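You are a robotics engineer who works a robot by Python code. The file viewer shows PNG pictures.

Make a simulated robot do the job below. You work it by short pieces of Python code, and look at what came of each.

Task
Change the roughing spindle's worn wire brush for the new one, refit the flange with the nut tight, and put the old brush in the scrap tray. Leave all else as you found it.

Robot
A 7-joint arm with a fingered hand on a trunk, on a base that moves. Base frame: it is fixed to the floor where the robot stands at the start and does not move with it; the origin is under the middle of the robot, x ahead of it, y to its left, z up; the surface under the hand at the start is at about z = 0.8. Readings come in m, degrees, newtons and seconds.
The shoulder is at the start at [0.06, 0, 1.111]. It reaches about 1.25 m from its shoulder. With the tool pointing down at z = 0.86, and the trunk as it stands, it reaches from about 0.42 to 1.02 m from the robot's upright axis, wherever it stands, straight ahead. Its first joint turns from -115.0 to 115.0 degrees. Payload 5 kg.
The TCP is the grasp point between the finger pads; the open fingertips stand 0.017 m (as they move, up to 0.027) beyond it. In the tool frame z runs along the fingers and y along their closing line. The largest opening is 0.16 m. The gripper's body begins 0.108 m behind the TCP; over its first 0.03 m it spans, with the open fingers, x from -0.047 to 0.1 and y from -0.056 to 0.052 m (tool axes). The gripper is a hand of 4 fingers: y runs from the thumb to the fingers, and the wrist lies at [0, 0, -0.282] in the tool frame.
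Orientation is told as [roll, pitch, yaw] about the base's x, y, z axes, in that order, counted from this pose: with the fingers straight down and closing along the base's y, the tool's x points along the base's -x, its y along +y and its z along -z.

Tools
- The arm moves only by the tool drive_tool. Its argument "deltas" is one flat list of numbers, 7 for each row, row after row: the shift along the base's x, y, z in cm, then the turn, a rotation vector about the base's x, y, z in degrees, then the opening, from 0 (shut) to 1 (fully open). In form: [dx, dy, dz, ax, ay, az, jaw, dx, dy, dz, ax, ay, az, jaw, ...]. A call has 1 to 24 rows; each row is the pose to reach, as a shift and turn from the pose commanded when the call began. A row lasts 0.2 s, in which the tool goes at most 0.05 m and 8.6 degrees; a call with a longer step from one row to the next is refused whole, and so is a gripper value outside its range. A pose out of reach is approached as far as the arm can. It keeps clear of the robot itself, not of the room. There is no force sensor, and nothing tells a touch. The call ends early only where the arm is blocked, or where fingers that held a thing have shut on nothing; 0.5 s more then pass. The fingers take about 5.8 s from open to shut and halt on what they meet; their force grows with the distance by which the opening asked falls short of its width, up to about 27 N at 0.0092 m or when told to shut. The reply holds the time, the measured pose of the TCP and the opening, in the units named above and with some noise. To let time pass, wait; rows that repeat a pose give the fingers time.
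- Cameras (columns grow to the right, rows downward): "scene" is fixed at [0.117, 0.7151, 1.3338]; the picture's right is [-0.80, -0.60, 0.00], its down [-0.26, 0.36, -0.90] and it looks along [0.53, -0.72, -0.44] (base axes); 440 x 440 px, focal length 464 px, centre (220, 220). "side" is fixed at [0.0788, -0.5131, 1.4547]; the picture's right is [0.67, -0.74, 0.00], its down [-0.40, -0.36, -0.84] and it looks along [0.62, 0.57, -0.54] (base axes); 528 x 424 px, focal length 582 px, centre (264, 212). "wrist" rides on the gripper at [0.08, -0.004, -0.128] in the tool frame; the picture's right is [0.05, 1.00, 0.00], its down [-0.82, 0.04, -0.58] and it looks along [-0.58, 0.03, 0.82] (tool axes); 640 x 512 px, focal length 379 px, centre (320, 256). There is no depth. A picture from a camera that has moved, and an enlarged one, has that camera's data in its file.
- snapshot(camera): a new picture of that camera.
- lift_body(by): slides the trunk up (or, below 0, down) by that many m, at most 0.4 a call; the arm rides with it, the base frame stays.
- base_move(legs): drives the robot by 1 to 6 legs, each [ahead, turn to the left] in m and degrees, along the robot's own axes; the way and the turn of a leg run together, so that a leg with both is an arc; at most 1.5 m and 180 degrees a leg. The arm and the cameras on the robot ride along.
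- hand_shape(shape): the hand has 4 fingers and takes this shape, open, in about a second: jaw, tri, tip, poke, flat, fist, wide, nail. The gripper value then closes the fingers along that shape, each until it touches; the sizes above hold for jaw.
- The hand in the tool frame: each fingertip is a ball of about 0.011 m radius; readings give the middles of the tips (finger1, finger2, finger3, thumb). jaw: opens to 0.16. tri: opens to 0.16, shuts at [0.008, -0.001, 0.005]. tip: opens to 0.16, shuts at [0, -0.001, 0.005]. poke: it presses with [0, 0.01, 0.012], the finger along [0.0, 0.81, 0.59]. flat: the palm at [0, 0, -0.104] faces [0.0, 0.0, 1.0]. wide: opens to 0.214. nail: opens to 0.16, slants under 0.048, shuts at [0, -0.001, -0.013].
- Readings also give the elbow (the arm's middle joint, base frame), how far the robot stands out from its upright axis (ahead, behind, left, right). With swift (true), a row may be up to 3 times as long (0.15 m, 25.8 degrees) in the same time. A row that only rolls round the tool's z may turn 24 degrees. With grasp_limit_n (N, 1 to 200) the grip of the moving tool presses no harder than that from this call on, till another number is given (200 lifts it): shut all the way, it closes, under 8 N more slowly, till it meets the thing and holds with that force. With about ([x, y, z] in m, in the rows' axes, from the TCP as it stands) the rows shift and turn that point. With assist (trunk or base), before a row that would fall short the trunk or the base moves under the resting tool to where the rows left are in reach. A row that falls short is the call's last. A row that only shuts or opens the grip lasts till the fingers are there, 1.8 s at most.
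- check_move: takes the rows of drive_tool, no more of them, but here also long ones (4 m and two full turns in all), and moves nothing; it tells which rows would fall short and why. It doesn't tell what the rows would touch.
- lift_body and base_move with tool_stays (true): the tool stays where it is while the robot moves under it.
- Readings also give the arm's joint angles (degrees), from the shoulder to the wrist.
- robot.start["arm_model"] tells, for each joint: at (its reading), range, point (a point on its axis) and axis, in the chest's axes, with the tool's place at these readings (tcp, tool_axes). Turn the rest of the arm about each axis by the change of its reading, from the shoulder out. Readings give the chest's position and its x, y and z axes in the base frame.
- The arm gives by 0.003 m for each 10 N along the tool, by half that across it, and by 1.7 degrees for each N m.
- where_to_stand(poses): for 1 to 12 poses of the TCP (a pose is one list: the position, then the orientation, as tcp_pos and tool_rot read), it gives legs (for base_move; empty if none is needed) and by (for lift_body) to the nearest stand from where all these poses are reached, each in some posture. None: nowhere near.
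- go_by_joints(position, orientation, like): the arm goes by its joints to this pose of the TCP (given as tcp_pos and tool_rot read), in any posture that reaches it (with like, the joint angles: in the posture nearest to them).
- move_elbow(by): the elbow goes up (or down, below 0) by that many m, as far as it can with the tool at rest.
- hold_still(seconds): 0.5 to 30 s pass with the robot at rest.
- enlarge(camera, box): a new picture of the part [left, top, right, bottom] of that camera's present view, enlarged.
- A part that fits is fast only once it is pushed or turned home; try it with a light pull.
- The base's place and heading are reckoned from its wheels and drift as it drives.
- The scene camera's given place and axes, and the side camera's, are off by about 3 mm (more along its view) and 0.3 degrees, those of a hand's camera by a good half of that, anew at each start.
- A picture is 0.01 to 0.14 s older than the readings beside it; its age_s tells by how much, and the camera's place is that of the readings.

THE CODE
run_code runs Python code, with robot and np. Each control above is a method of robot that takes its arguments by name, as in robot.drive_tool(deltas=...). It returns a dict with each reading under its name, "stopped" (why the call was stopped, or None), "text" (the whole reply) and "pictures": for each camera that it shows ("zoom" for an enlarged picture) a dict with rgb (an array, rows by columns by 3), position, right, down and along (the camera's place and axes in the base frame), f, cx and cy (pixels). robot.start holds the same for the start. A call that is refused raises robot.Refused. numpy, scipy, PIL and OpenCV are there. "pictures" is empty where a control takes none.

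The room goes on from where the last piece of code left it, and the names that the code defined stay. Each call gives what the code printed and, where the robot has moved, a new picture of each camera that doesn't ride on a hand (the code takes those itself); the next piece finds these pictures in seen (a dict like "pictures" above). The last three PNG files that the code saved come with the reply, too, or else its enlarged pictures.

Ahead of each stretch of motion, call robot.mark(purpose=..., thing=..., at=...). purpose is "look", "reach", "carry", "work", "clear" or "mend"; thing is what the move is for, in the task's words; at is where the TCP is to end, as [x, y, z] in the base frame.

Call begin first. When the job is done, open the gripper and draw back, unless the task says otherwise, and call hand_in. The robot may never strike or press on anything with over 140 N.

Request:
begin()

```text
The code runs in /workdir/runs/start0.
time: 0.0
tcp_pos: [0.5482, -0.3262, 1.0987]
tool_rot: [0.0, -0.1, 0.0]
finger_gap: 0.1601
shape: jaw
fingertips: [[0.03, 0.0898, 0.0074], [-0.0006, 0.0905, 0.007], [-0.0301, 0.0901, 0.0056], [0.0003, -0.0916, 0.0042]]
joint angles: [55.0, 16.3, 25.4, 106.2, -8.0, 59.2, -116.4]
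elbow: [0.177, -0.1353, 1.5782]
trunk travel left (down, up): [-0.466, 0.524]
robot x, y, heading: [0.0003, -0.0021, 0.3]
stands out: [0.613, 0.31, 0.35, 0.434]
chest position: [-0.0002, -0.0002, 1.1118]
chest axes: [[1.0, 0.0, -0.0001], [0.0, 1.0, 0.0001], [0.0001, -0.0001, 1.0]]
at 0 s; pictures: scene, side
```

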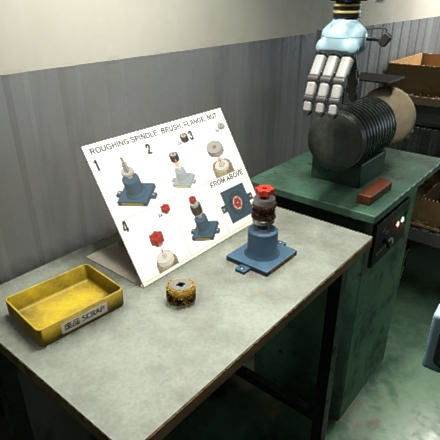

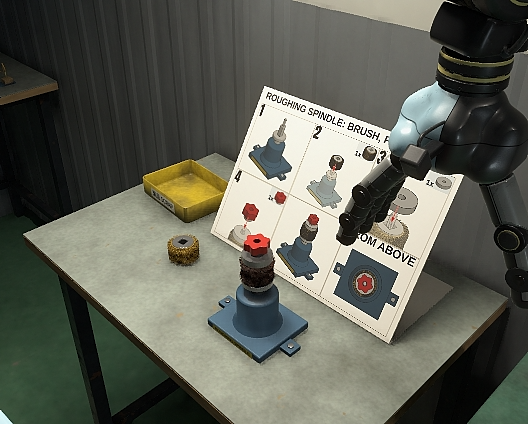

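```python
from PIL import Image
def sv(p,n): Image.fromarray(np.asarray(p['rgb']).astype('uint8')).save(n)
print(robot.start.keys()); print(robot.start['arm_model'])
r=robot.enlarge(camera='scene',box=[75,100,275,300]); sv(r['pictures']['zoom'],'a.png')
r=robot.enlarge(camera='side',box=[205,80,470,345]); sv(r['pictures']['zoom'],'b.png')
r=robot.enlarge(camera='side',box=[195,225,335,365]); sv(r['pictures']['zoom'],'c.png')
print(r['pictures']['zoom']['rgb'].shape)
print({k:v for k,v in r['pictures']['zoom'].items() if k!='rgb'})
```

```text
dict_keys(['stopped', 'text', 'time', 'tcp_pos', 'tool_rot', 'finger_gap', 'shape', 'fingertips', 'joint angles', 'elbow', 'trunk travel left (down, up)', 'robot x, y, heading', 'stands out', 'chest position', 'chest axes', 'pictures', 'arm_model'])
{'at': [55.04, 16.34, 25.38, 106.21, -8.03, 59.19, -116.42], 'range': [[-112.0, 112.0], [-18.0, 155.0], [-147.0, 147.0], [2.0, 147.0], [-164.0, 164.0], [-115.0, 115.0], [-172.0, 172.0]], 'point': [[0.0599, 0.0001, -0.0999], [0.0599, 0.0001, 0.0001], [0.0841, -0.0345, 0.1438], [0.1771, -0.1351, 0.4681], [0.3074, -0.2066, 0.4294], [0.5485, -0.3263, 0.269], [0.5485, -0.3263, 0.199]], 'axis': [[0.0001, -0.0001, -1.0], [0.8195, 0.573, 0.0], [0.1612, -0.2306, 0.9596], [0.5047, 0.8548, 0.1206], [0.7694, -0.3821, -0.5119], [0.4451, 0.8955, 0.0006], [0.0005, 0.0004, -1.0]], 'slides': [False, False, False, False, False, False, False], 'tcp': [0.5487, -0.3262, -0.0127], 'tool_axes': [[-1.0, 0.0001, -0.0005], [0.0001, 1.0, 0.0004], [0.0005, 0.0004, -1.0]]}
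(424, 528, 3)
{'position': array([ 0.0788, -0.5131,  1.4547]), 'right': array([ 0.6747, -0.7381,  0.    ]), 'down': array([-0.3986, -0.3644, -0.8416]), 'along': array([ 0.6212,  0.5678, -0.54  ]), 'f': 1764.0, 'cx': 261.0, 'cy': -39.4, 'age_s': 0.082}
at 0 s; pictures: a.png, b.png, c.png
```

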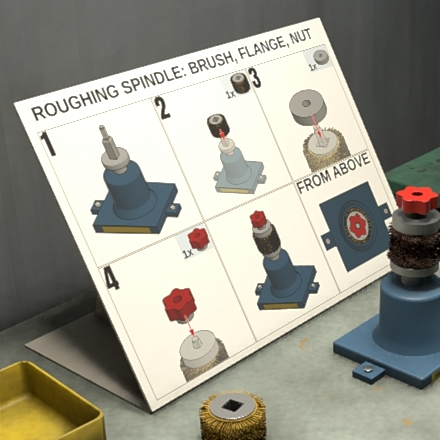

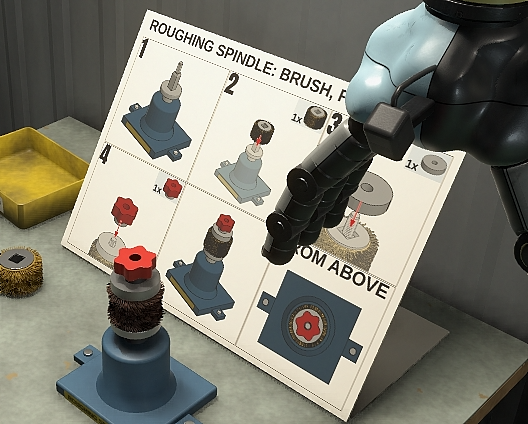

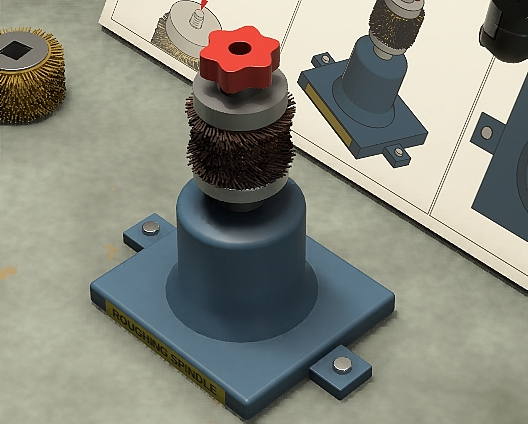

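```python
Z={}
def zoom(cam,box,n,sc=2):
    r=robot.enlarge(camera=cam,box=box); p=r['pictures']['zoom']; Z[n]=p
    im=Image.fromarray(np.asarray(p['rgb']).astype('uint8'))
    im=im.resize((im.width*sc,im.height*sc),Image.LANCZOS); im.save(n+'.png'); return p
zoom('scene',[105,145,175,215],'z1');zoom('scene',[160,115,240,195],'z2');zoom('scene',[135,190,225,280],'z3')
```

```text
at 0 s; pictures: z1.png, z2.png, z3.png
```

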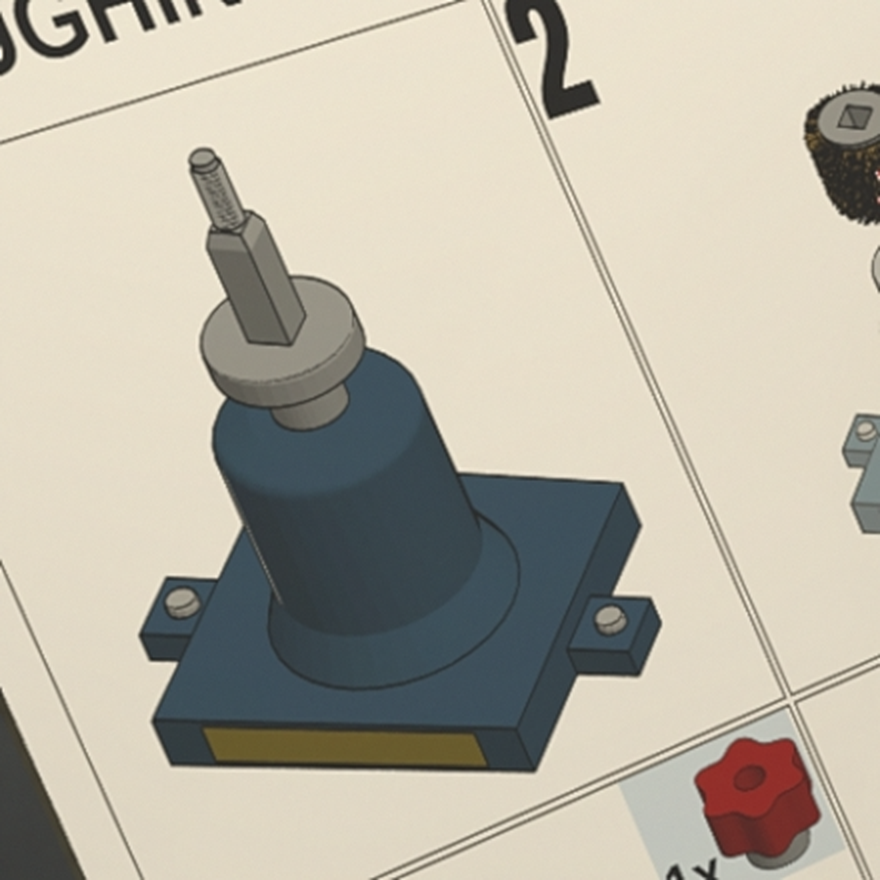

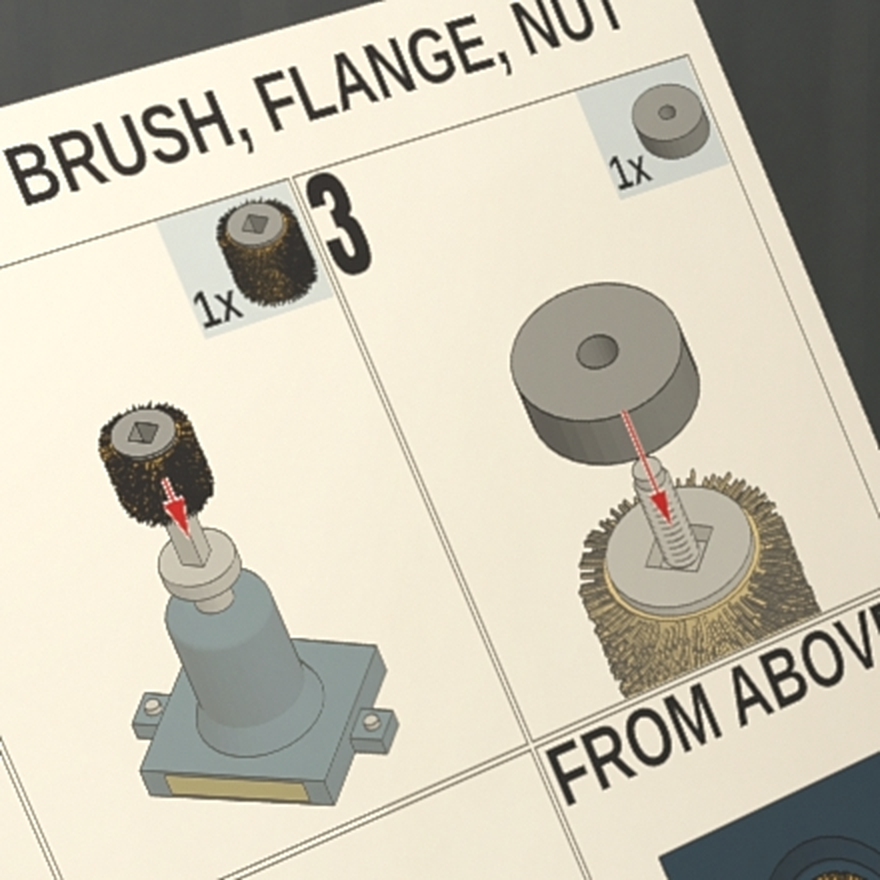

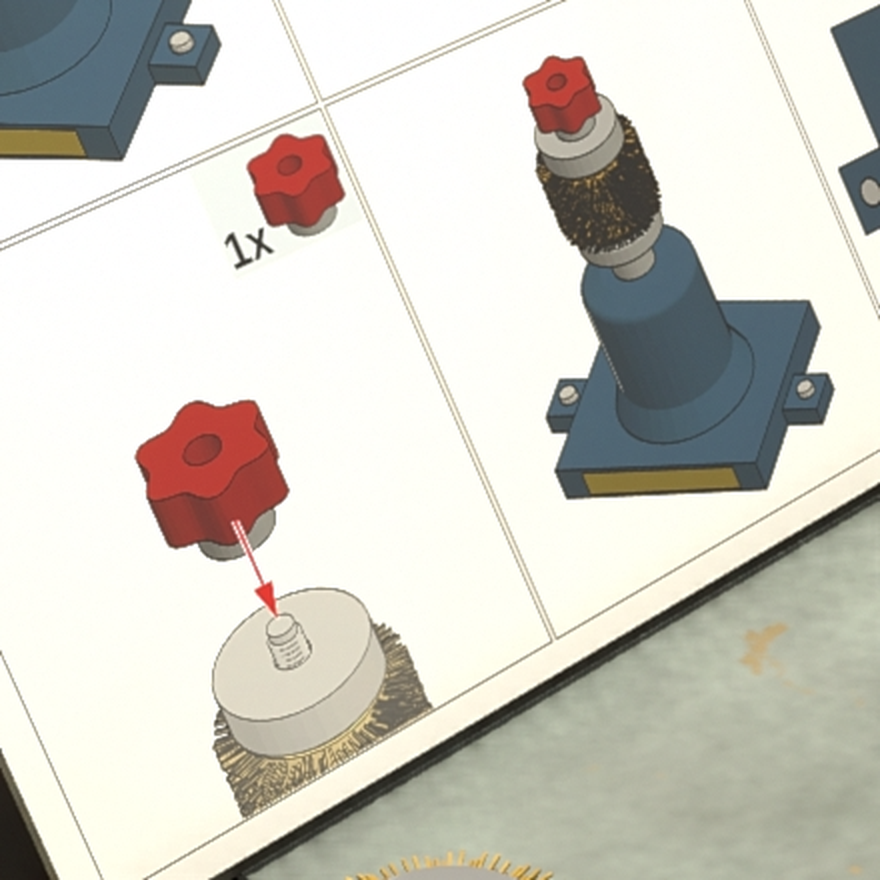

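```python
zoom('scene',[228,175,301,248],'s1');zoom('side',[214,228,302,299],'s2');zoom('side',[140,215,228,286],'s3')
```

```text
at 0 s; pictures: s1.png, s2.png, s3.png
```

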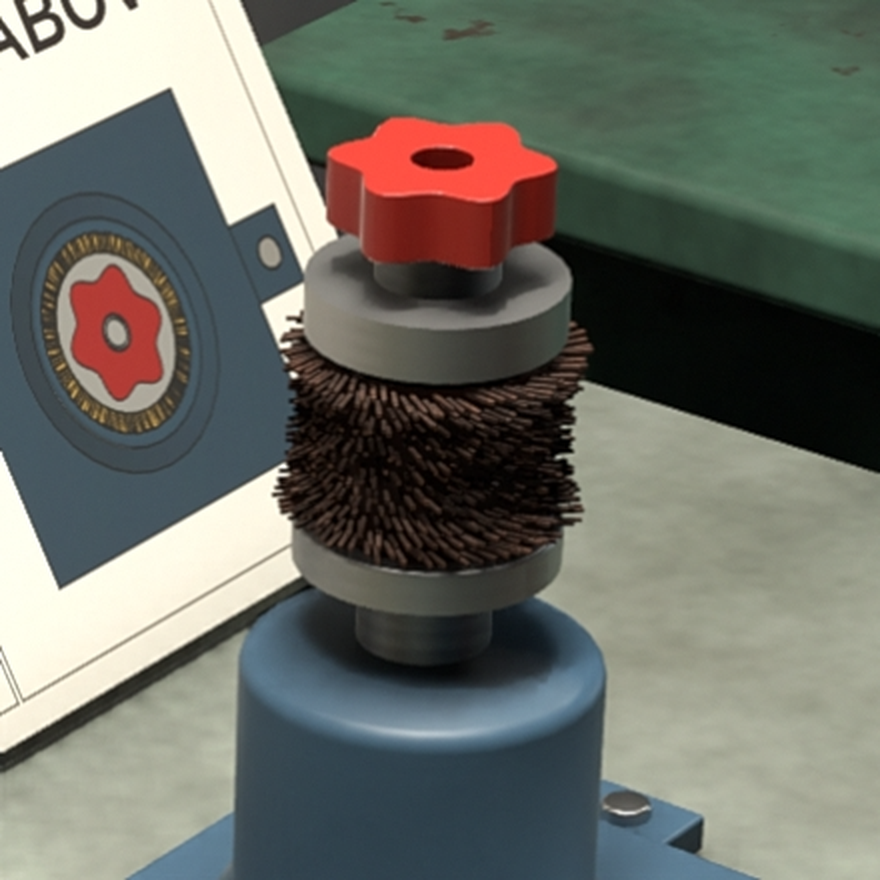

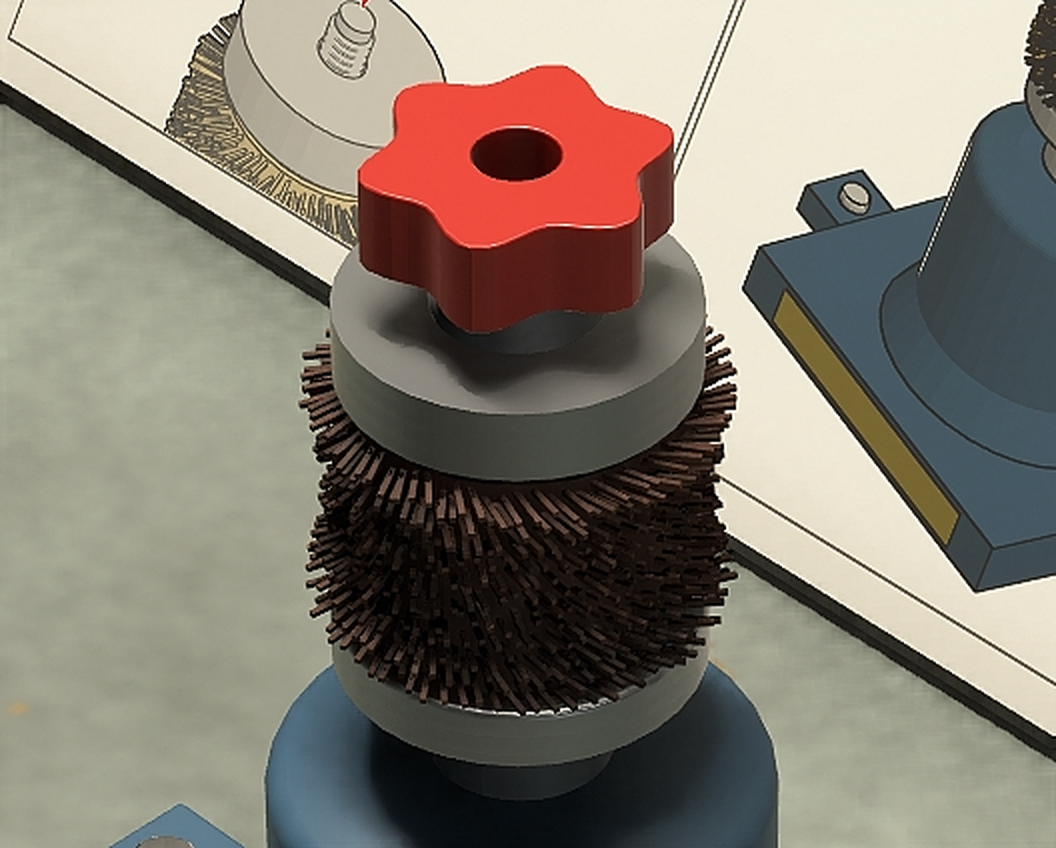

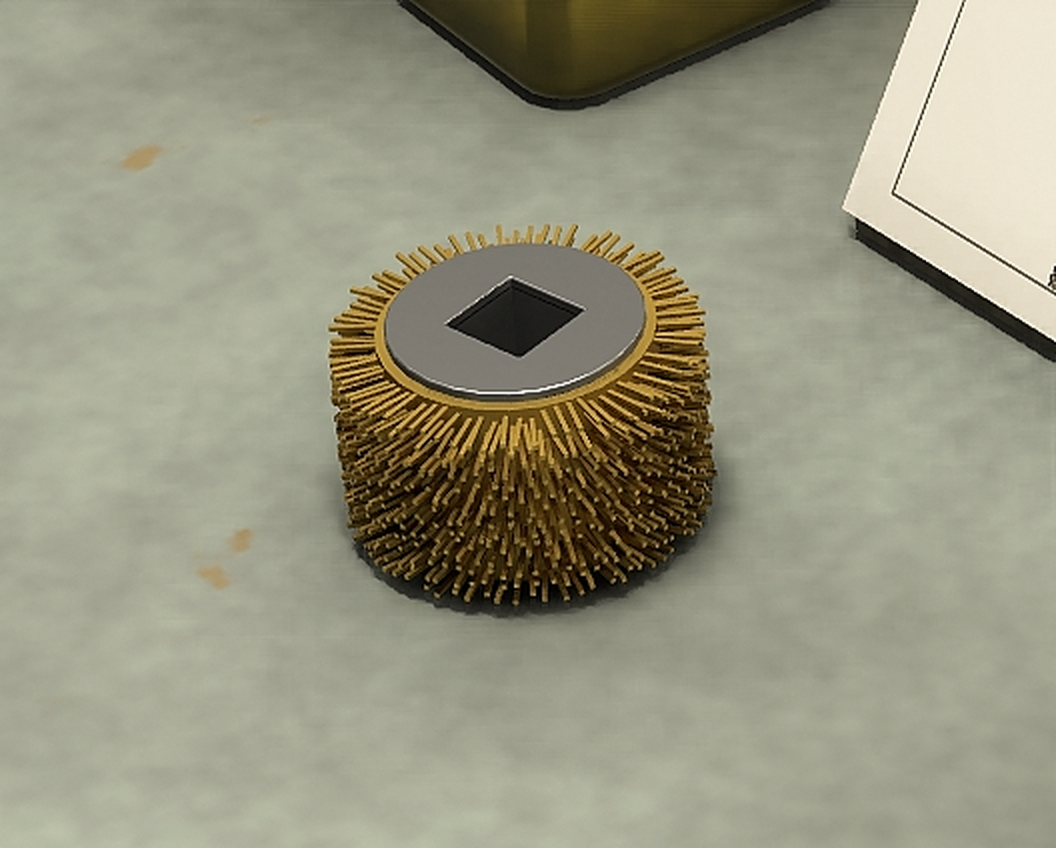

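```python
zoom('scene',[145,255,218,328],'s4');zoom('scene',[0,245,130,375],'s5');zoom('side',[135,145,245,233],'s6')
def ray(p,u,v,sc=2):
    u=u/sc; v=v/sc
    d=np.array(p['along'])+np.array(p['right'])*(u-p['cx'])/p['f']+np.array(p['down'])*(v-p['cy'])/p['f']
    return np.array(p['position']),d/np.linalg.norm(d)
def tri(*rs):
    A=np.zeros((3,3));b=np.zeros(3)
    for o,d in rs:
        M=np.eye(3)-np.outer(d,d);A+=M;b+=M@o
    x=np.linalg.solve(A,b)
    return x,[round(float(np.linalg.norm(np.cross(x-o,d))),4) for o,d in rs]
def onz(r,z):
    o,d=r; return o+d*(z-o[2])/d[2]
def proj(p,X,sc=2):
    d=np.array(X)-p['position']; z=d@p['along']
    return np.stack([(p['cx']+p['f']*(d@p['right'])/z)*sc,(p['cy']+p['f']*(d@p['down'])/z)*sc],-1)
np.set_printoptions(precision=4,suppress=True)
print(tri(ray(Z['s1'],442,158),ray(Z['s2'],517,154)))
for n in ['s1','s2']: print({k:v for k,v in Z[n].items() if k!='rgb'})
```

```text
(array([ 0.5705, -0.0497,  0.9711]), [0.0011, 0.0011])
{'position': array([0.117 , 0.7151, 1.3338]), 'right': array([-0.8034, -0.5954,  0.    ]), 'down': array([-0.2636,  0.3557, -0.8967]), 'along': array([ 0.5339, -0.7204, -0.4427]), 'f': 2800.0, 'cx': -48.2, 'cy': 271.2, 'age_s': 0.081}
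{'position': array([ 0.0788, -0.5131,  1.4547]), 'right': array([ 0.6747, -0.7381,  0.    ]), 'down': array([-0.3986, -0.3644, -0.8416]), 'along': array([ 0.6212,  0.5678, -0.54  ]), 'f': 3478.4, 'cx': 299.8, 'cy': -95.5, 'age_s': 0.082}
at 0 s; pictures: s4.png, s5.png, s6.png
```

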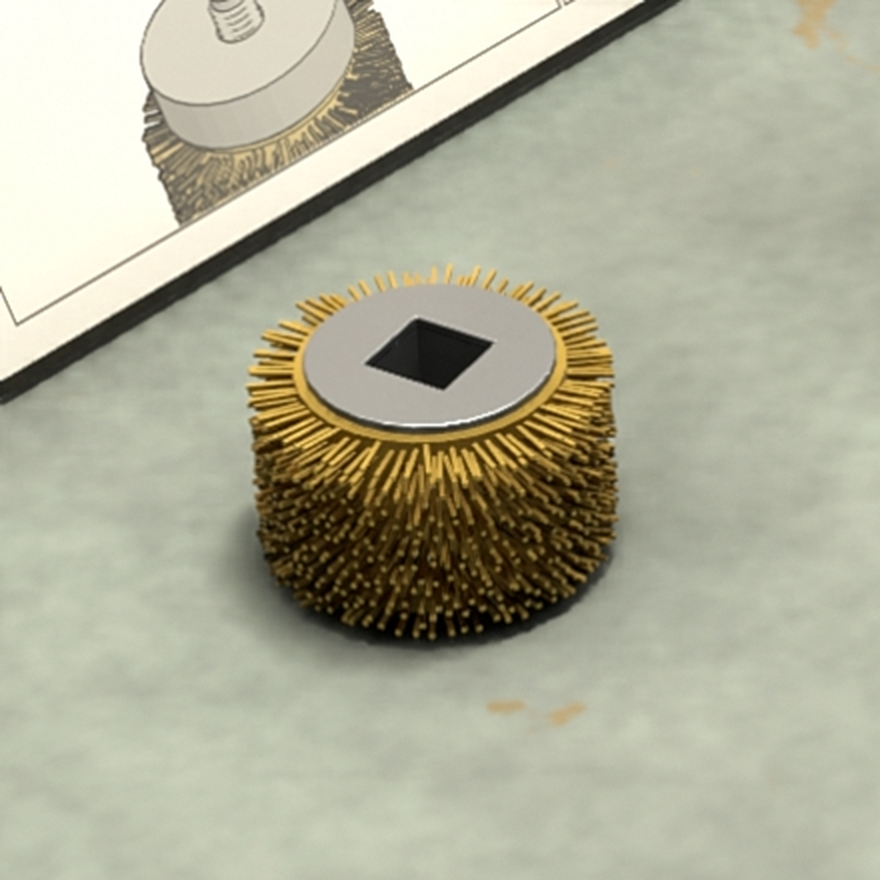

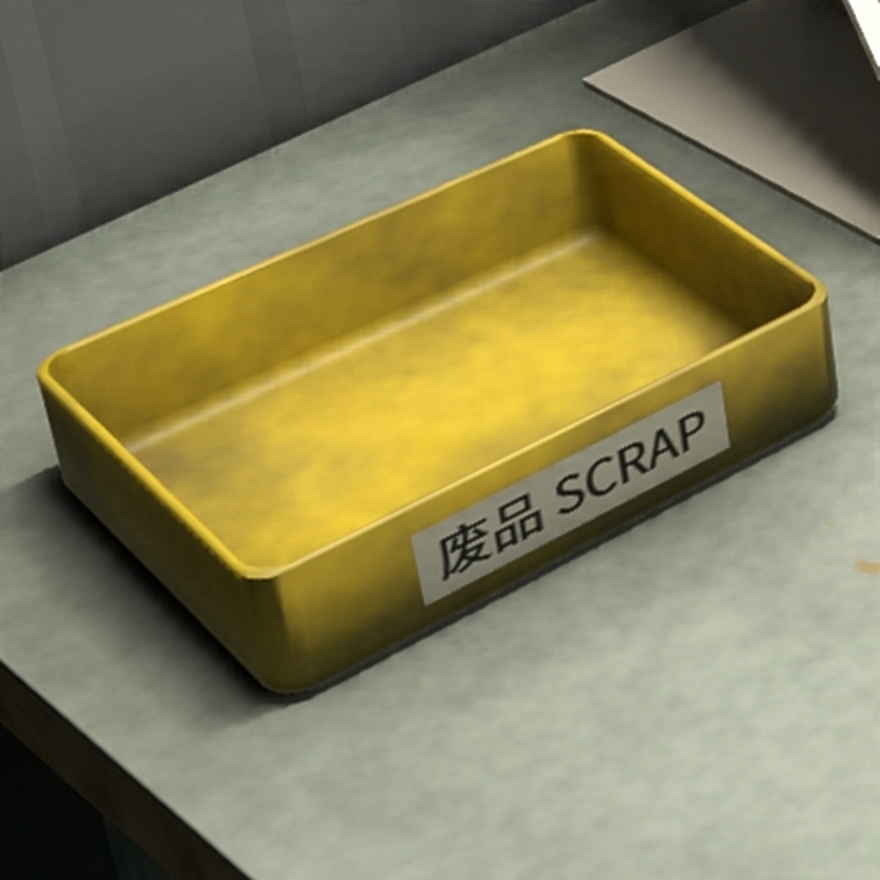

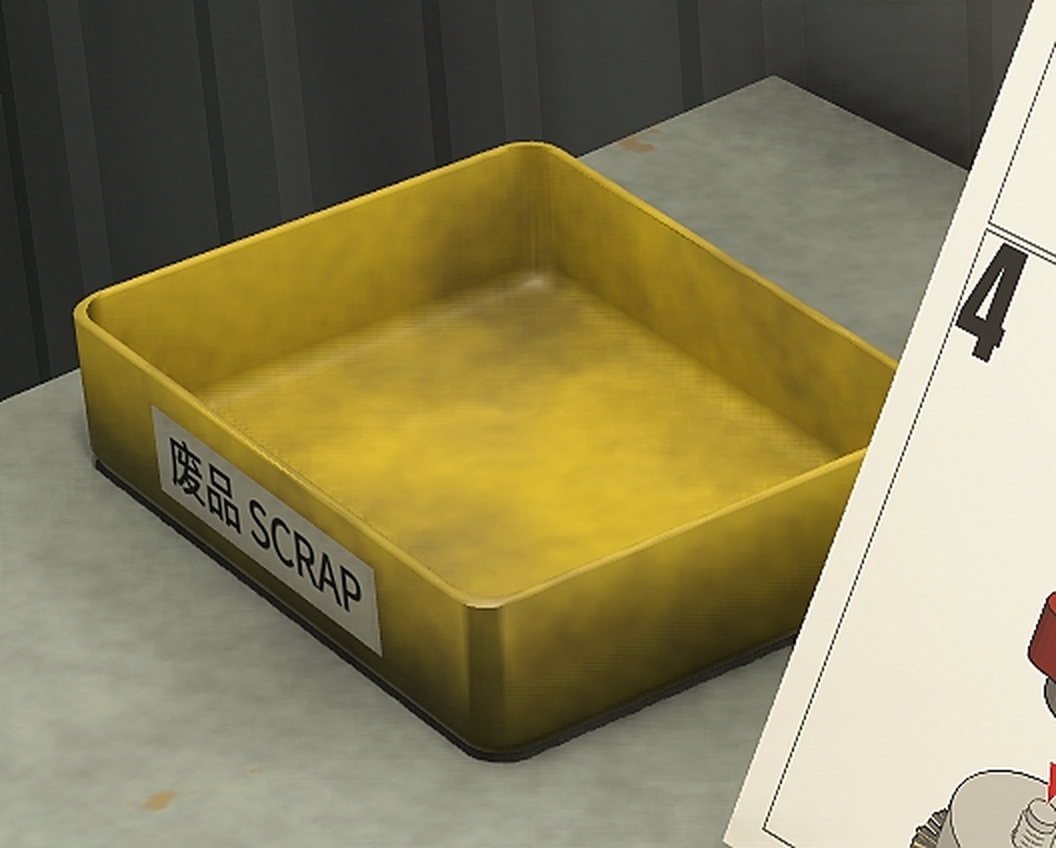

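```python
print('brush',tri(ray(Z['s4'],430,353),ray(Z['s3'],515,317)))
B=tri(ray(Z['s4'],430,353),ray(Z['s3'],515,317))[0]
for n,cs in [('s4',[(417,316),(495,342),(444,391),(364,364)]),('s3',[(511,276),(586,310),(520,359),(444,324)])]:
    P=np.array([onz(ray(Z[n],*c),B[2]) for c in cs]); print(P)
    for i in range(4):
        d=P[(i+1)%4]-P[i]; print(np.linalg.norm(d),np.degrees(np.arctan2(d[1],d[0]))%90)
print('stain',tri(ray(Z['s4'],505,707),ray(Z['s3'],213,577)),tri(ray(Z['s4'],567,714),ray(Z['s3'],241,540)))
print('stain',tri(ray(Z['s4'],505,707),ray(Z['s3'],241,540)),tri(ray(Z['s4'],567,714),ray(Z['s3'],213,577)))
print('label',tri(ray(Z['s5'],412,537),ray(Z['s6'],151,405)),tri(ray(Z['s5'],721,380),ray(Z['s6'],374,569)))
for c in [(40,372),(585,128),(828,290),(255,578)]: print('tray',onz(ray(Z['s5'],*c),0.845))
for c in [(74,310),(535,140),(485,606)]: print('tray',onz(ray(Z['s6'],*c),0.845))
N=tri(ray(Z['s1'],442,158),ray(Z['s2'],517,154))[0]
for n,cs in [('s2',[(555,66),(671,131),(633,220),(473,248),(360,178),(405,90)]),('s1',[(395,119),(510,123),(557,166),(492,202),(372,193),(328,154)])]:
    for c in cs:
        d=onz(ray(Z[n],*c),N[2])-N; print(n,np.linalg.norm(d),np.degrees(np.arctan2(d[1],d[0])))
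S=robot.start['pictures']
print('board',tri(ray(S['scene'],82,147,1),ray(S['side'],264,86,1)),tri(ray(S['scene'],143,287,1),ray(S['side'],211,232,1)), onz(ray(S['side'],390,344,1),0.8))
# heights along the axis from silhouettes
def front(p,u,v,R,C):
    o,d=ray(p,u,v); a=d[:2]@d[:2]; w=o[:2]-C[:2]; b=2*w@d[:2]; c=w@w-R*R
    t=(-b-np.sqrt(b*b-4*a*c))/2/a; return (o+t*d)[2]
p=Z['s2']; 
def wid(p,px,X,sc=2): return px/sc/p['f']*((np.array(X)-p['position'])@p['along'])
print('flange d',wid(p,706-330,N-[0,0,.024]),'hole',wid(p,92,N),'collar',wid(Z['s1'],128,N),'old',wid(p,435,N-[0,0,.04]),wid(p,400,N-[0,0,.055]),'new',wid(Z['s3'],378,B),'plate',wid(Z['s3'],260,B))
print('fl top',front(p,517,414,.0225,N),'fl bot',front(p,517,481,.0225,N),'seat',front(p,520,714,.0235,N),front(p,520,765,.0235,N),'nut bot',front(p,473,333,.019,N),front(p,473,248,.019,N))
p=Z['s1'];print('fl top',front(p,437,328,.0225,N),'fl bot',front(p,437,383,.0225,N),'seat',front(p,430,572,.0235,N))
```

```text
brush (array([0.6116, 0.1734, 0.8402]), [0.0015, 0.0015])
[[0.6178 0.1679 0.8402]
 [0.6033 0.1661 0.8402]
 [0.601  0.181  0.8402]
 [0.6157 0.1828 0.8402]]
0.014643167536532466 6.944922777042137
0.01505626585411587 8.953508015136208
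0.014862028073937565 7.090826580749232
0.015088023603332668 8.118026184304227
[[0.6203 0.1833 0.8402]
 [0.6221 0.168  0.8402]
 [0.607  0.1658 0.8402]
 [0.6051 0.1812 0.8402]]
0.01531425759254485 6.739842046209432
0.015271008320362964 8.403452357812114
0.015456318023735177 6.755628956622417
0.01527180239884459 7.870234341343741
stain (array([0.5726, 0.2   , 0.8029]), [0.002, 0.002]) (array([0.5699, 0.1952, 0.8065]), [0.0049, 0.0049])
stain (array([0.5756, 0.1997, 0.8046]), [0.0015, 0.0015]) (array([0.5669, 0.1955, 0.8047]), [0.0015, 0.0015])
label (array([0.6987, 0.3772, 0.8363]), [0.0016, 0.0016]) (array([0.6873, 0.2885, 0.8365]), [0.0017, 0.0017])
tray [0.8201 0.4001 0.845 ]
tray [0.8028 0.2373 0.845 ]
tray [0.6831 0.2522 0.845 ]
tray [0.7033 0.4153 0.845 ]
tray [0.7071 0.4125 0.845 ]
tray [0.8308 0.3982 0.845 ]
tray [0.6872 0.2514 0.845 ]
s2 0.02072967701287238 28.78785590464047
s2 0.01997076324340969 -28.63218544813824
s2 0.018400807375677584 -86.79605320724598
s2 0.01778418294207717 -152.29091515371985
s2 0.018443202669325507 142.32677427193983
s2 0.02005460070734869 83.77439129411479
s1 0.01648296470204507 -31.48966008806352
s1 0.01906772196921317 -98.61355246561635
s1 0.020477274200904907 -160.33185343413783
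s1 0.022786003754413312 144.72258526241177
s1 0.021790941682538954 91.15956344170274
s1 0.01882856378061422 38.37830891469176
board (array([0.8401, 0.1833, 1.0676]), [0.0017, 0.0017]) (array([0.6958, 0.1914, 0.8096]), [0.0016, 0.0016]) [ 0.6852 -0.2214  0.8   ]
flange d 0.045542225093114 hole 0.010971921250689414 collar 0.02179723282181555 old 0.053228726888746816 0.049411687130512354 new 0.0571943982005062 plate 0.03934006225431643
fl top 0.9507502748361678 fl bot 0.9407258456125914 seat 0.9056471746598717 0.8975729299528582 nut bot 0.959637042239683 0.9720724450596114
fl top 0.9485048773933309 fl bot 0.9383218222298262 seat 0.9030488194913342
at 0 s; pictures: none, as the robot has not moved
```

```python
def snap(cam,n,sc=2):
    r=robot.snapshot(camera=cam); p=r['pictures'][cam]; Z[n]=p
    im=Image.fromarray(np.asarray(p['rgb']).astype('uint8'))
    im=im.resize((im.width*sc,im.height*sc),Image.LANCZOS); im.save(n+'.png'); return p
p=snap('wrist','w0'); print({k:v for k,v in p.items() if k!='rgb'})
zoom('side',[222,210,262,242],'t1'); zoom('side',[375,200,415,232],'t2')
```

```text
{'position': array([ 0.4672, -0.3292,  1.2263]), 'right': array([-0.0523,  0.9987,  0.002 ]), 'down': array([0.8152, 0.0415, 0.5778]), 'along': array([ 0.5769,  0.0319, -0.8161]), 'f': 379.3, 'cx': 320.0, 'cy': 256.0, 'age_s': 0.113}
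at 0 s; pictures: w0.png, t1.png, t2.png
```

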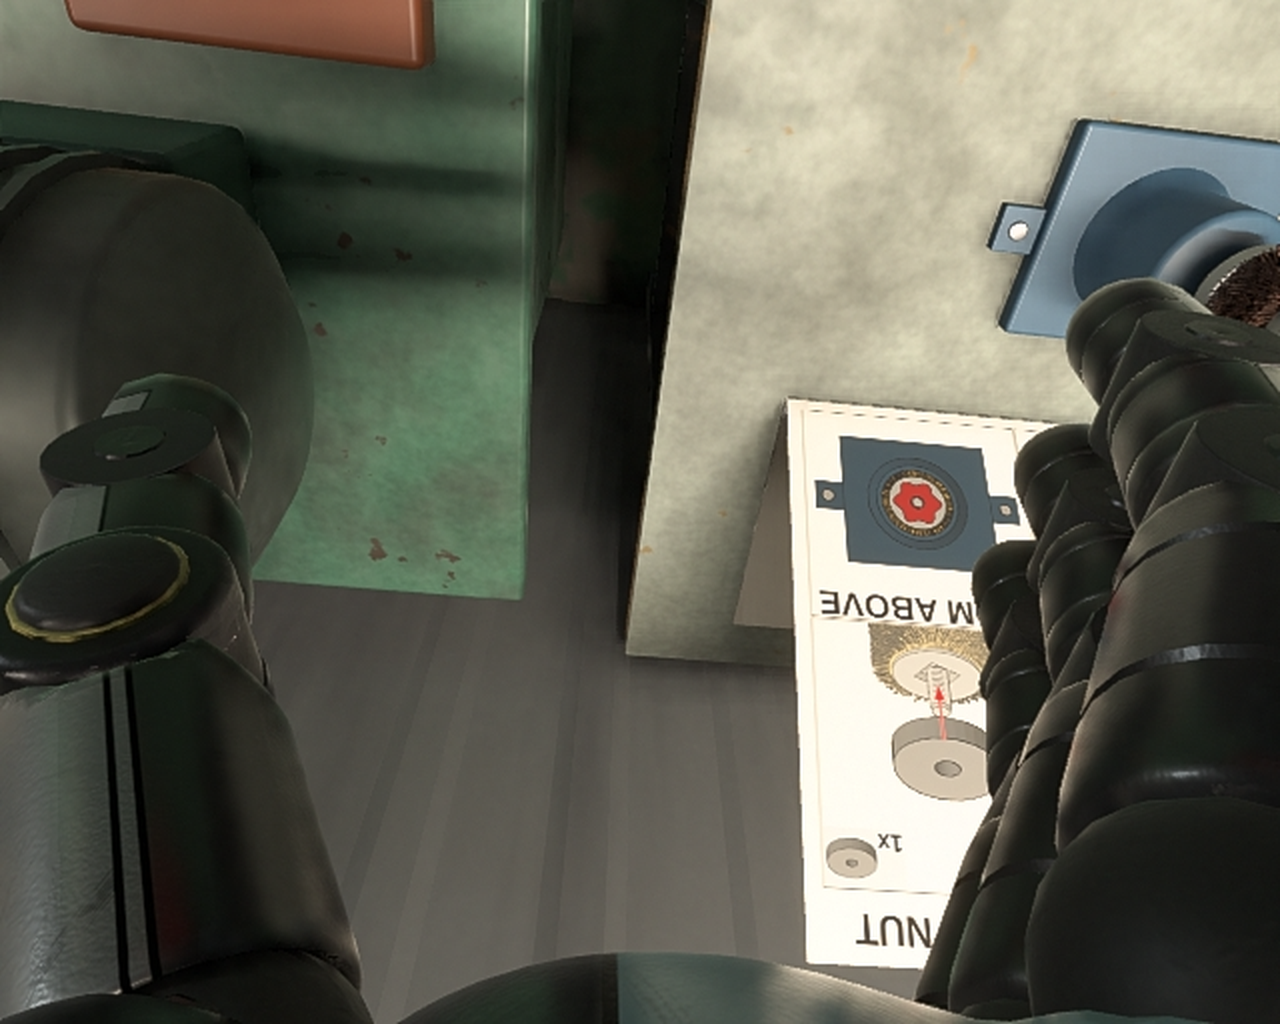

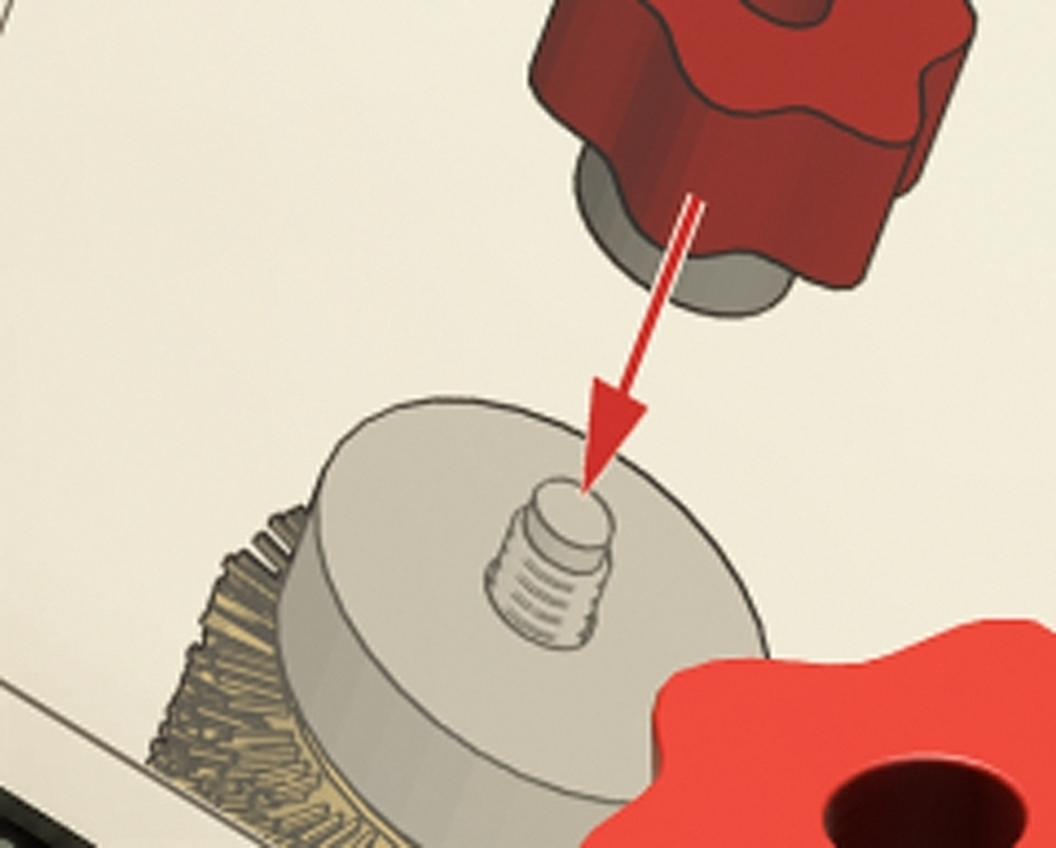

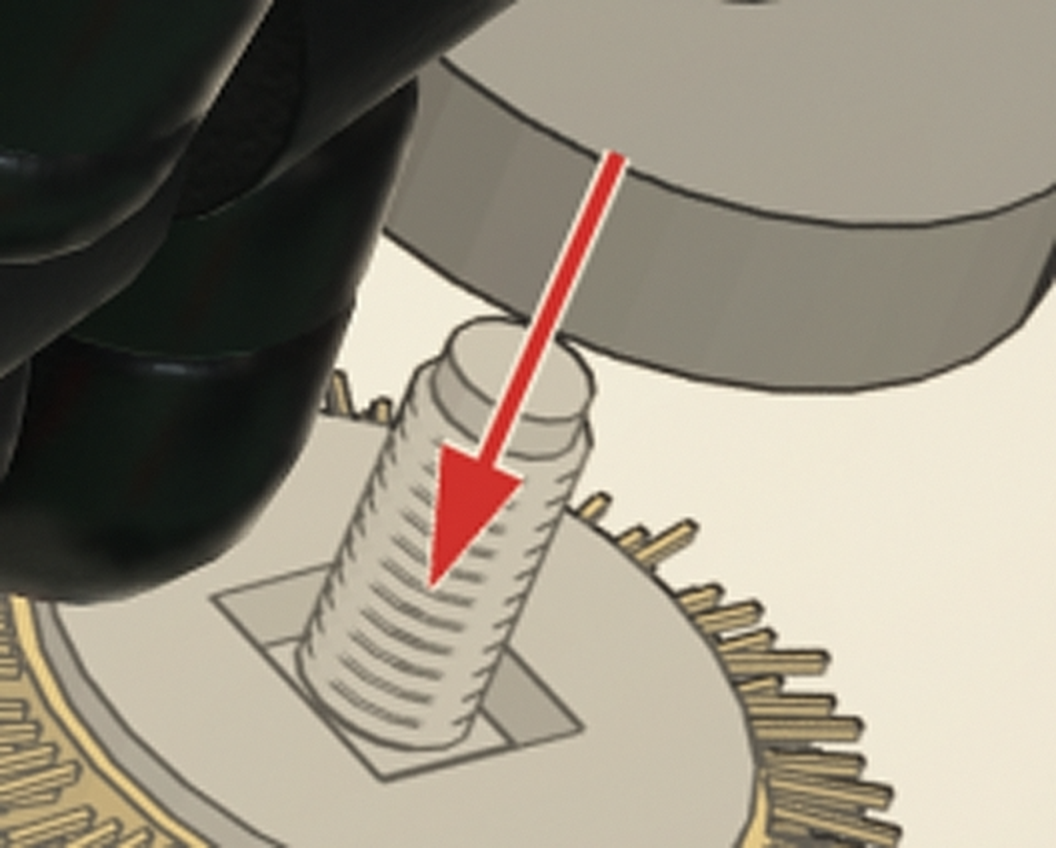

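```python
from scipy.spatial.transform import Rotation as Rot
def rd(n=10):
    rs=[robot.snapshot(camera='wrist') for i in range(n)]
    return rs
rs=rd(12); print(rs[0].keys()); print(rs[0]['text'])
pp=np.array([r['pictures']['wrist']['position'] for r in rs]); print(pp.mean(0),pp.std(0))
if 'tcp_pos' in rs[0]:
    P=np.array([r['tcp_pos']+r['tool_rot'] if isinstance(r['tcp_pos'],list) else np.r_[r['tcp_pos'],r['tool_rot']] for r in rs]); print(P.mean(0),P.std(0))
r=robot.check_move(deltas=[1,14,-2,0,0,-106,.6, 2.2,27.6,-7,0,0,-212,.4, 2.2,27.6,-12.8,0,0,-212,.4, 2.2,27.6,-12.8,0,0,-112,.4, 2.2,27.6,-12.8,0,0,-12,.4, 2.2,27.6,-12.8,0,0,60,.4, 2.2,27.6,-12.8,0,0,88,.4,2.2,27.6,-12.8,0,0,120,.4])
print(r['text'])
```

```text
dict_keys(['stopped', 'text', 'taken', 'pictures'])
taken
[ 0.4672 -0.3292  1.2263] [0. 0. 0.]
every row is in reach
fingertips at the last pose, as now bent (base frame): [[0.508, -0.121, 0.963], [0.493, -0.095, 0.963], [0.478, -0.069, 0.963], [0.65, -0.004, 0.966]]
at 0 s; pictures: scene, side
```

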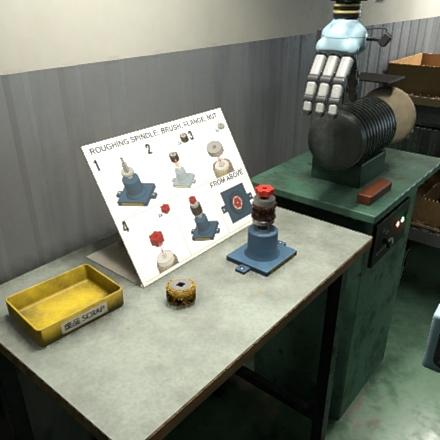

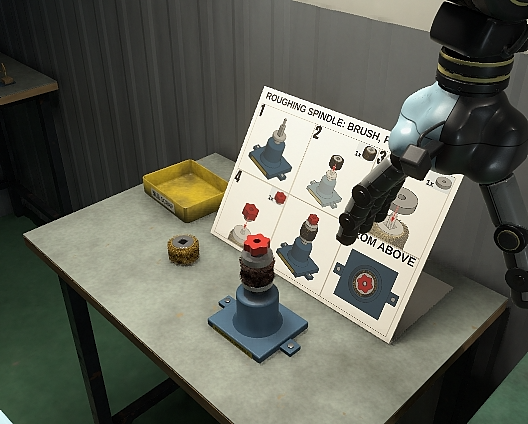

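```python
for lo,hi in [(-272,88),(-212,148),(-242,118),(-300,0),(-100,180)]:
    rows=[1,14,-2,0,0,lo/3,.6, 2.2,27.6,-7,0,0,lo*2/3,.4,2.2,27.6,-12.8,0,0,lo,.4]
    for y in np.linspace(lo,hi,7)[1:]: rows+=[2.2,27.6,-12.8,0,0,float(y),.4]
    r=robot.check_move(deltas=rows); print(lo,hi,r['text'][:400])
```

```text
-272 88 every row is in reach
fingertips at the last pose, as now bent (base frame): [[0.48, -0.077, 0.963], [0.481, -0.047, 0.963], [0.482, -0.017, 0.963], [0.663, -0.054, 0.966]]
-212 148 every row is in reach
fingertips at the last pose, as now bent (base frame): [[0.548, -0.143, 0.963], [0.523, -0.127, 0.963], [0.498, -0.111, 0.963], [0.619, 0.028, 0.966]]
-242 118 every row is in reach
fingertips at the last pose, as now bent (base frame): [[0.505, -0.119, 0.963], [0.491, -0.093, 0.963], [0.477, -0.066, 0.963], [0.652, -0.007, 0.966]]
-300 0 every row is in reach
fingertips at the last pose, as now bent (base frame): [[0.541, 0.04, 0.963], [0.571, 0.04, 0.963], [0.601, 0.04, 0.963], [0.571, -0.142, 0.966]]
-100 180 would fall short: row 9 (row 9: joint 6, 7 at its end (1 is at the shoulder); short by 0.002 m and 33.0 degrees; another posture of the arm reaches the last pose; with assist the robot looks for a place from which the rows are in reach)
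fingertips at the last pose, as now bent (base frame): [[0.601, -0.14, 0.963], [0.571, -0.14, 0.963], [0.541, -0.14, 0.963], [0.571, 0.042, 0.966]]
at 0 s; pictures: scene, side
```

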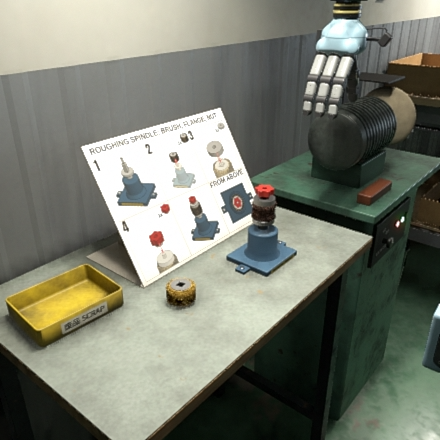

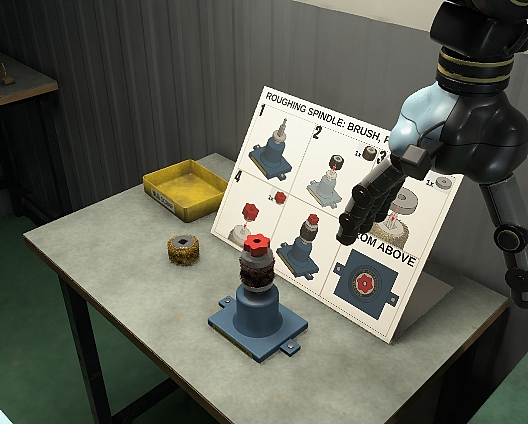

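```python
cmd=np.array([0.5485,-0.3262,1.0988,0.0,0.16])  # x y z yaw opening
LOG=[]
def show(r):
    print('t',r['time'],'stop',r['stopped'],'pos',r['tcp_pos'],'rot',r['tool_rot'],'gap',r['finger_gap'],'j',r['joint angles'],'\n  tips',r['fingertips'],'cmd',cmd)
def send(P,**kw):
    global cmd
    P=np.array(P,float); rows=[]
    for p in P: rows+=[*(100*(p[:3]-cmd[:3])),0,0,p[3]-cmd[3],p[4]/0.16]
    r=robot.drive_tool(deltas=[round(float(x),4) for x in rows],**kw)
    cmd=P[-1].copy(); LOG.append((cmd.copy(),r)); show(r)
    if r['stopped'] or 'short' in r['text']: print(r['text'])
    return r
def path(wps,start=None):
    # waypoints: x,y,z,yaw,opening,[step m],[step deg]
    a=(cmd if start is None else np.array(start,float)).copy(); P=[]
    for w in wps:
        b=np.array(w[:5],float); s=w[5] if len(w)>5 else .04; sa=w[6] if len(w)>6 else 8.4
        n=int(max(1,np.ceil(np.linalg.norm(b[:3]-a[:3])/s-1e-6),np.ceil(abs(b[3]-a[3])/sa-1e-6)))
        P+=[a+(b-a)*i/n for i in range(1,n+1)]; a=b
    return P
def go(*wps,**kw):
    P=path(wps); assert len(P)<=24,len(P)
    return send(P,**kw)
robot.mark(purpose='reach',thing='nut',at=[0.5705,-0.0497,0.970])
r=robot.hand_shape(shape='tip'); show(r)
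r=go([0.566,-0.085,1.06,-110,0.10])
print(r['pictures'].keys())
snap('wrist','w1');
```

```text
t 0.9 stop None pos [0.5482, -0.3261, 1.0987] rot [0.0, -0.1, 0.0] gap 0.1601 j [55.0, 16.3, 25.4, 106.2, -8.0, 59.2, -116.4] 
  tips [[0.0303, 0.1218, -0.0122], [-0.0006, 0.0905, 0.007], [-0.029, 0.1215, -0.0123], [-0.0005, -0.0933, 0.0041]] cmd [ 0.5485 -0.3262  1.0988  0.      0.16  ]
t 4.3 stop None pos [0.5657, -0.0854, 1.0589] rot [0.0, 0.1, -110.0] gap 0.0995 j [24.7, 10.1, 16.8, 119.1, -3.7, 51.4, 14.1] 
  tips [[0.0295, 0.1219, -0.0123], [0.0004, 0.0584, 0.0057], [-0.0296, 0.1217, -0.0121], [-0.0006, -0.0639, 0.004]] cmd [   0.566   -0.085    1.06  -110.       0.1  ]
dict_keys([])
at 4 s; pictures: scene, side, w1.png
```

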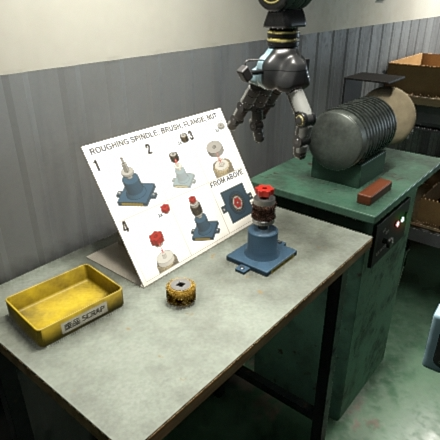

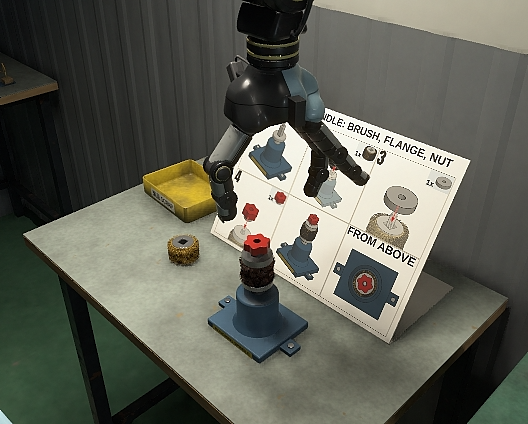

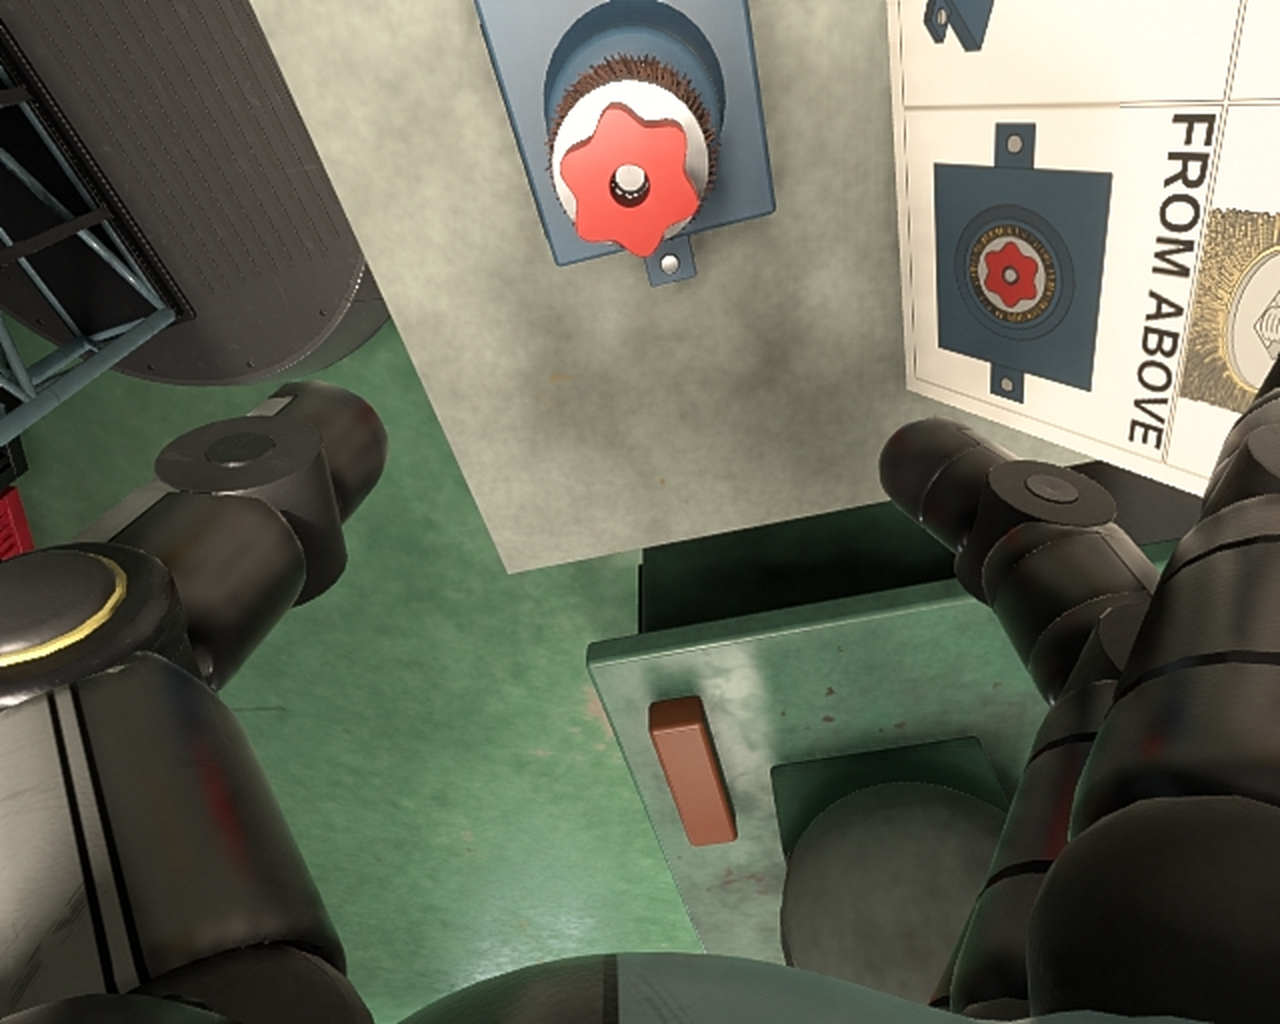

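```python
import cv2
def zoomat(cam,X,n,w=None):
    p=robot.snapshot(camera=cam)['pictures'][cam]; H,W=p['rgb'].shape[:2]
    u,v=proj(p,X,1); w=w or int(W/6)+1; h=int(round(w*H/W))
    l=int(np.clip(round(u-w/2),0,W-w)); t=int(np.clip(round(v-h/2),0,H-h))
    return zoom(cam,[l,t,l+w,t+h],n)
zoomat('wrist',N,'n1',120)
print(onz(ray(Z['w1'],629.5,185.5),N[2]))
r=go([0.5705,-0.0497,1.005,-212.4,0.06])
zoomat('wrist',N,'n2',160)
zoomat('side',N+[0,0,.015],'n2s',120);
```

```text
[ 0.5732 -0.0504  0.9711]
t 7.5 stop None pos [0.5708, -0.0487, 1.005] rot [0.0, -0.2, 147.2] gap 0.0593 j [9.4, 13.8, 4.4, 121.9, -1.3, 44.5, 118.5] 
  tips [[0.0291, 0.1176, -0.009], [0.0001, 0.04, 0.0062], [-0.0299, 0.1174, -0.0089], [0.0006, -0.0421, 0.0036]] cmd [   0.5705   -0.0497    1.005  -212.4       0.06  ]
at 7 s; pictures: scene, side, n1.png, n2.png, n2s.png
```

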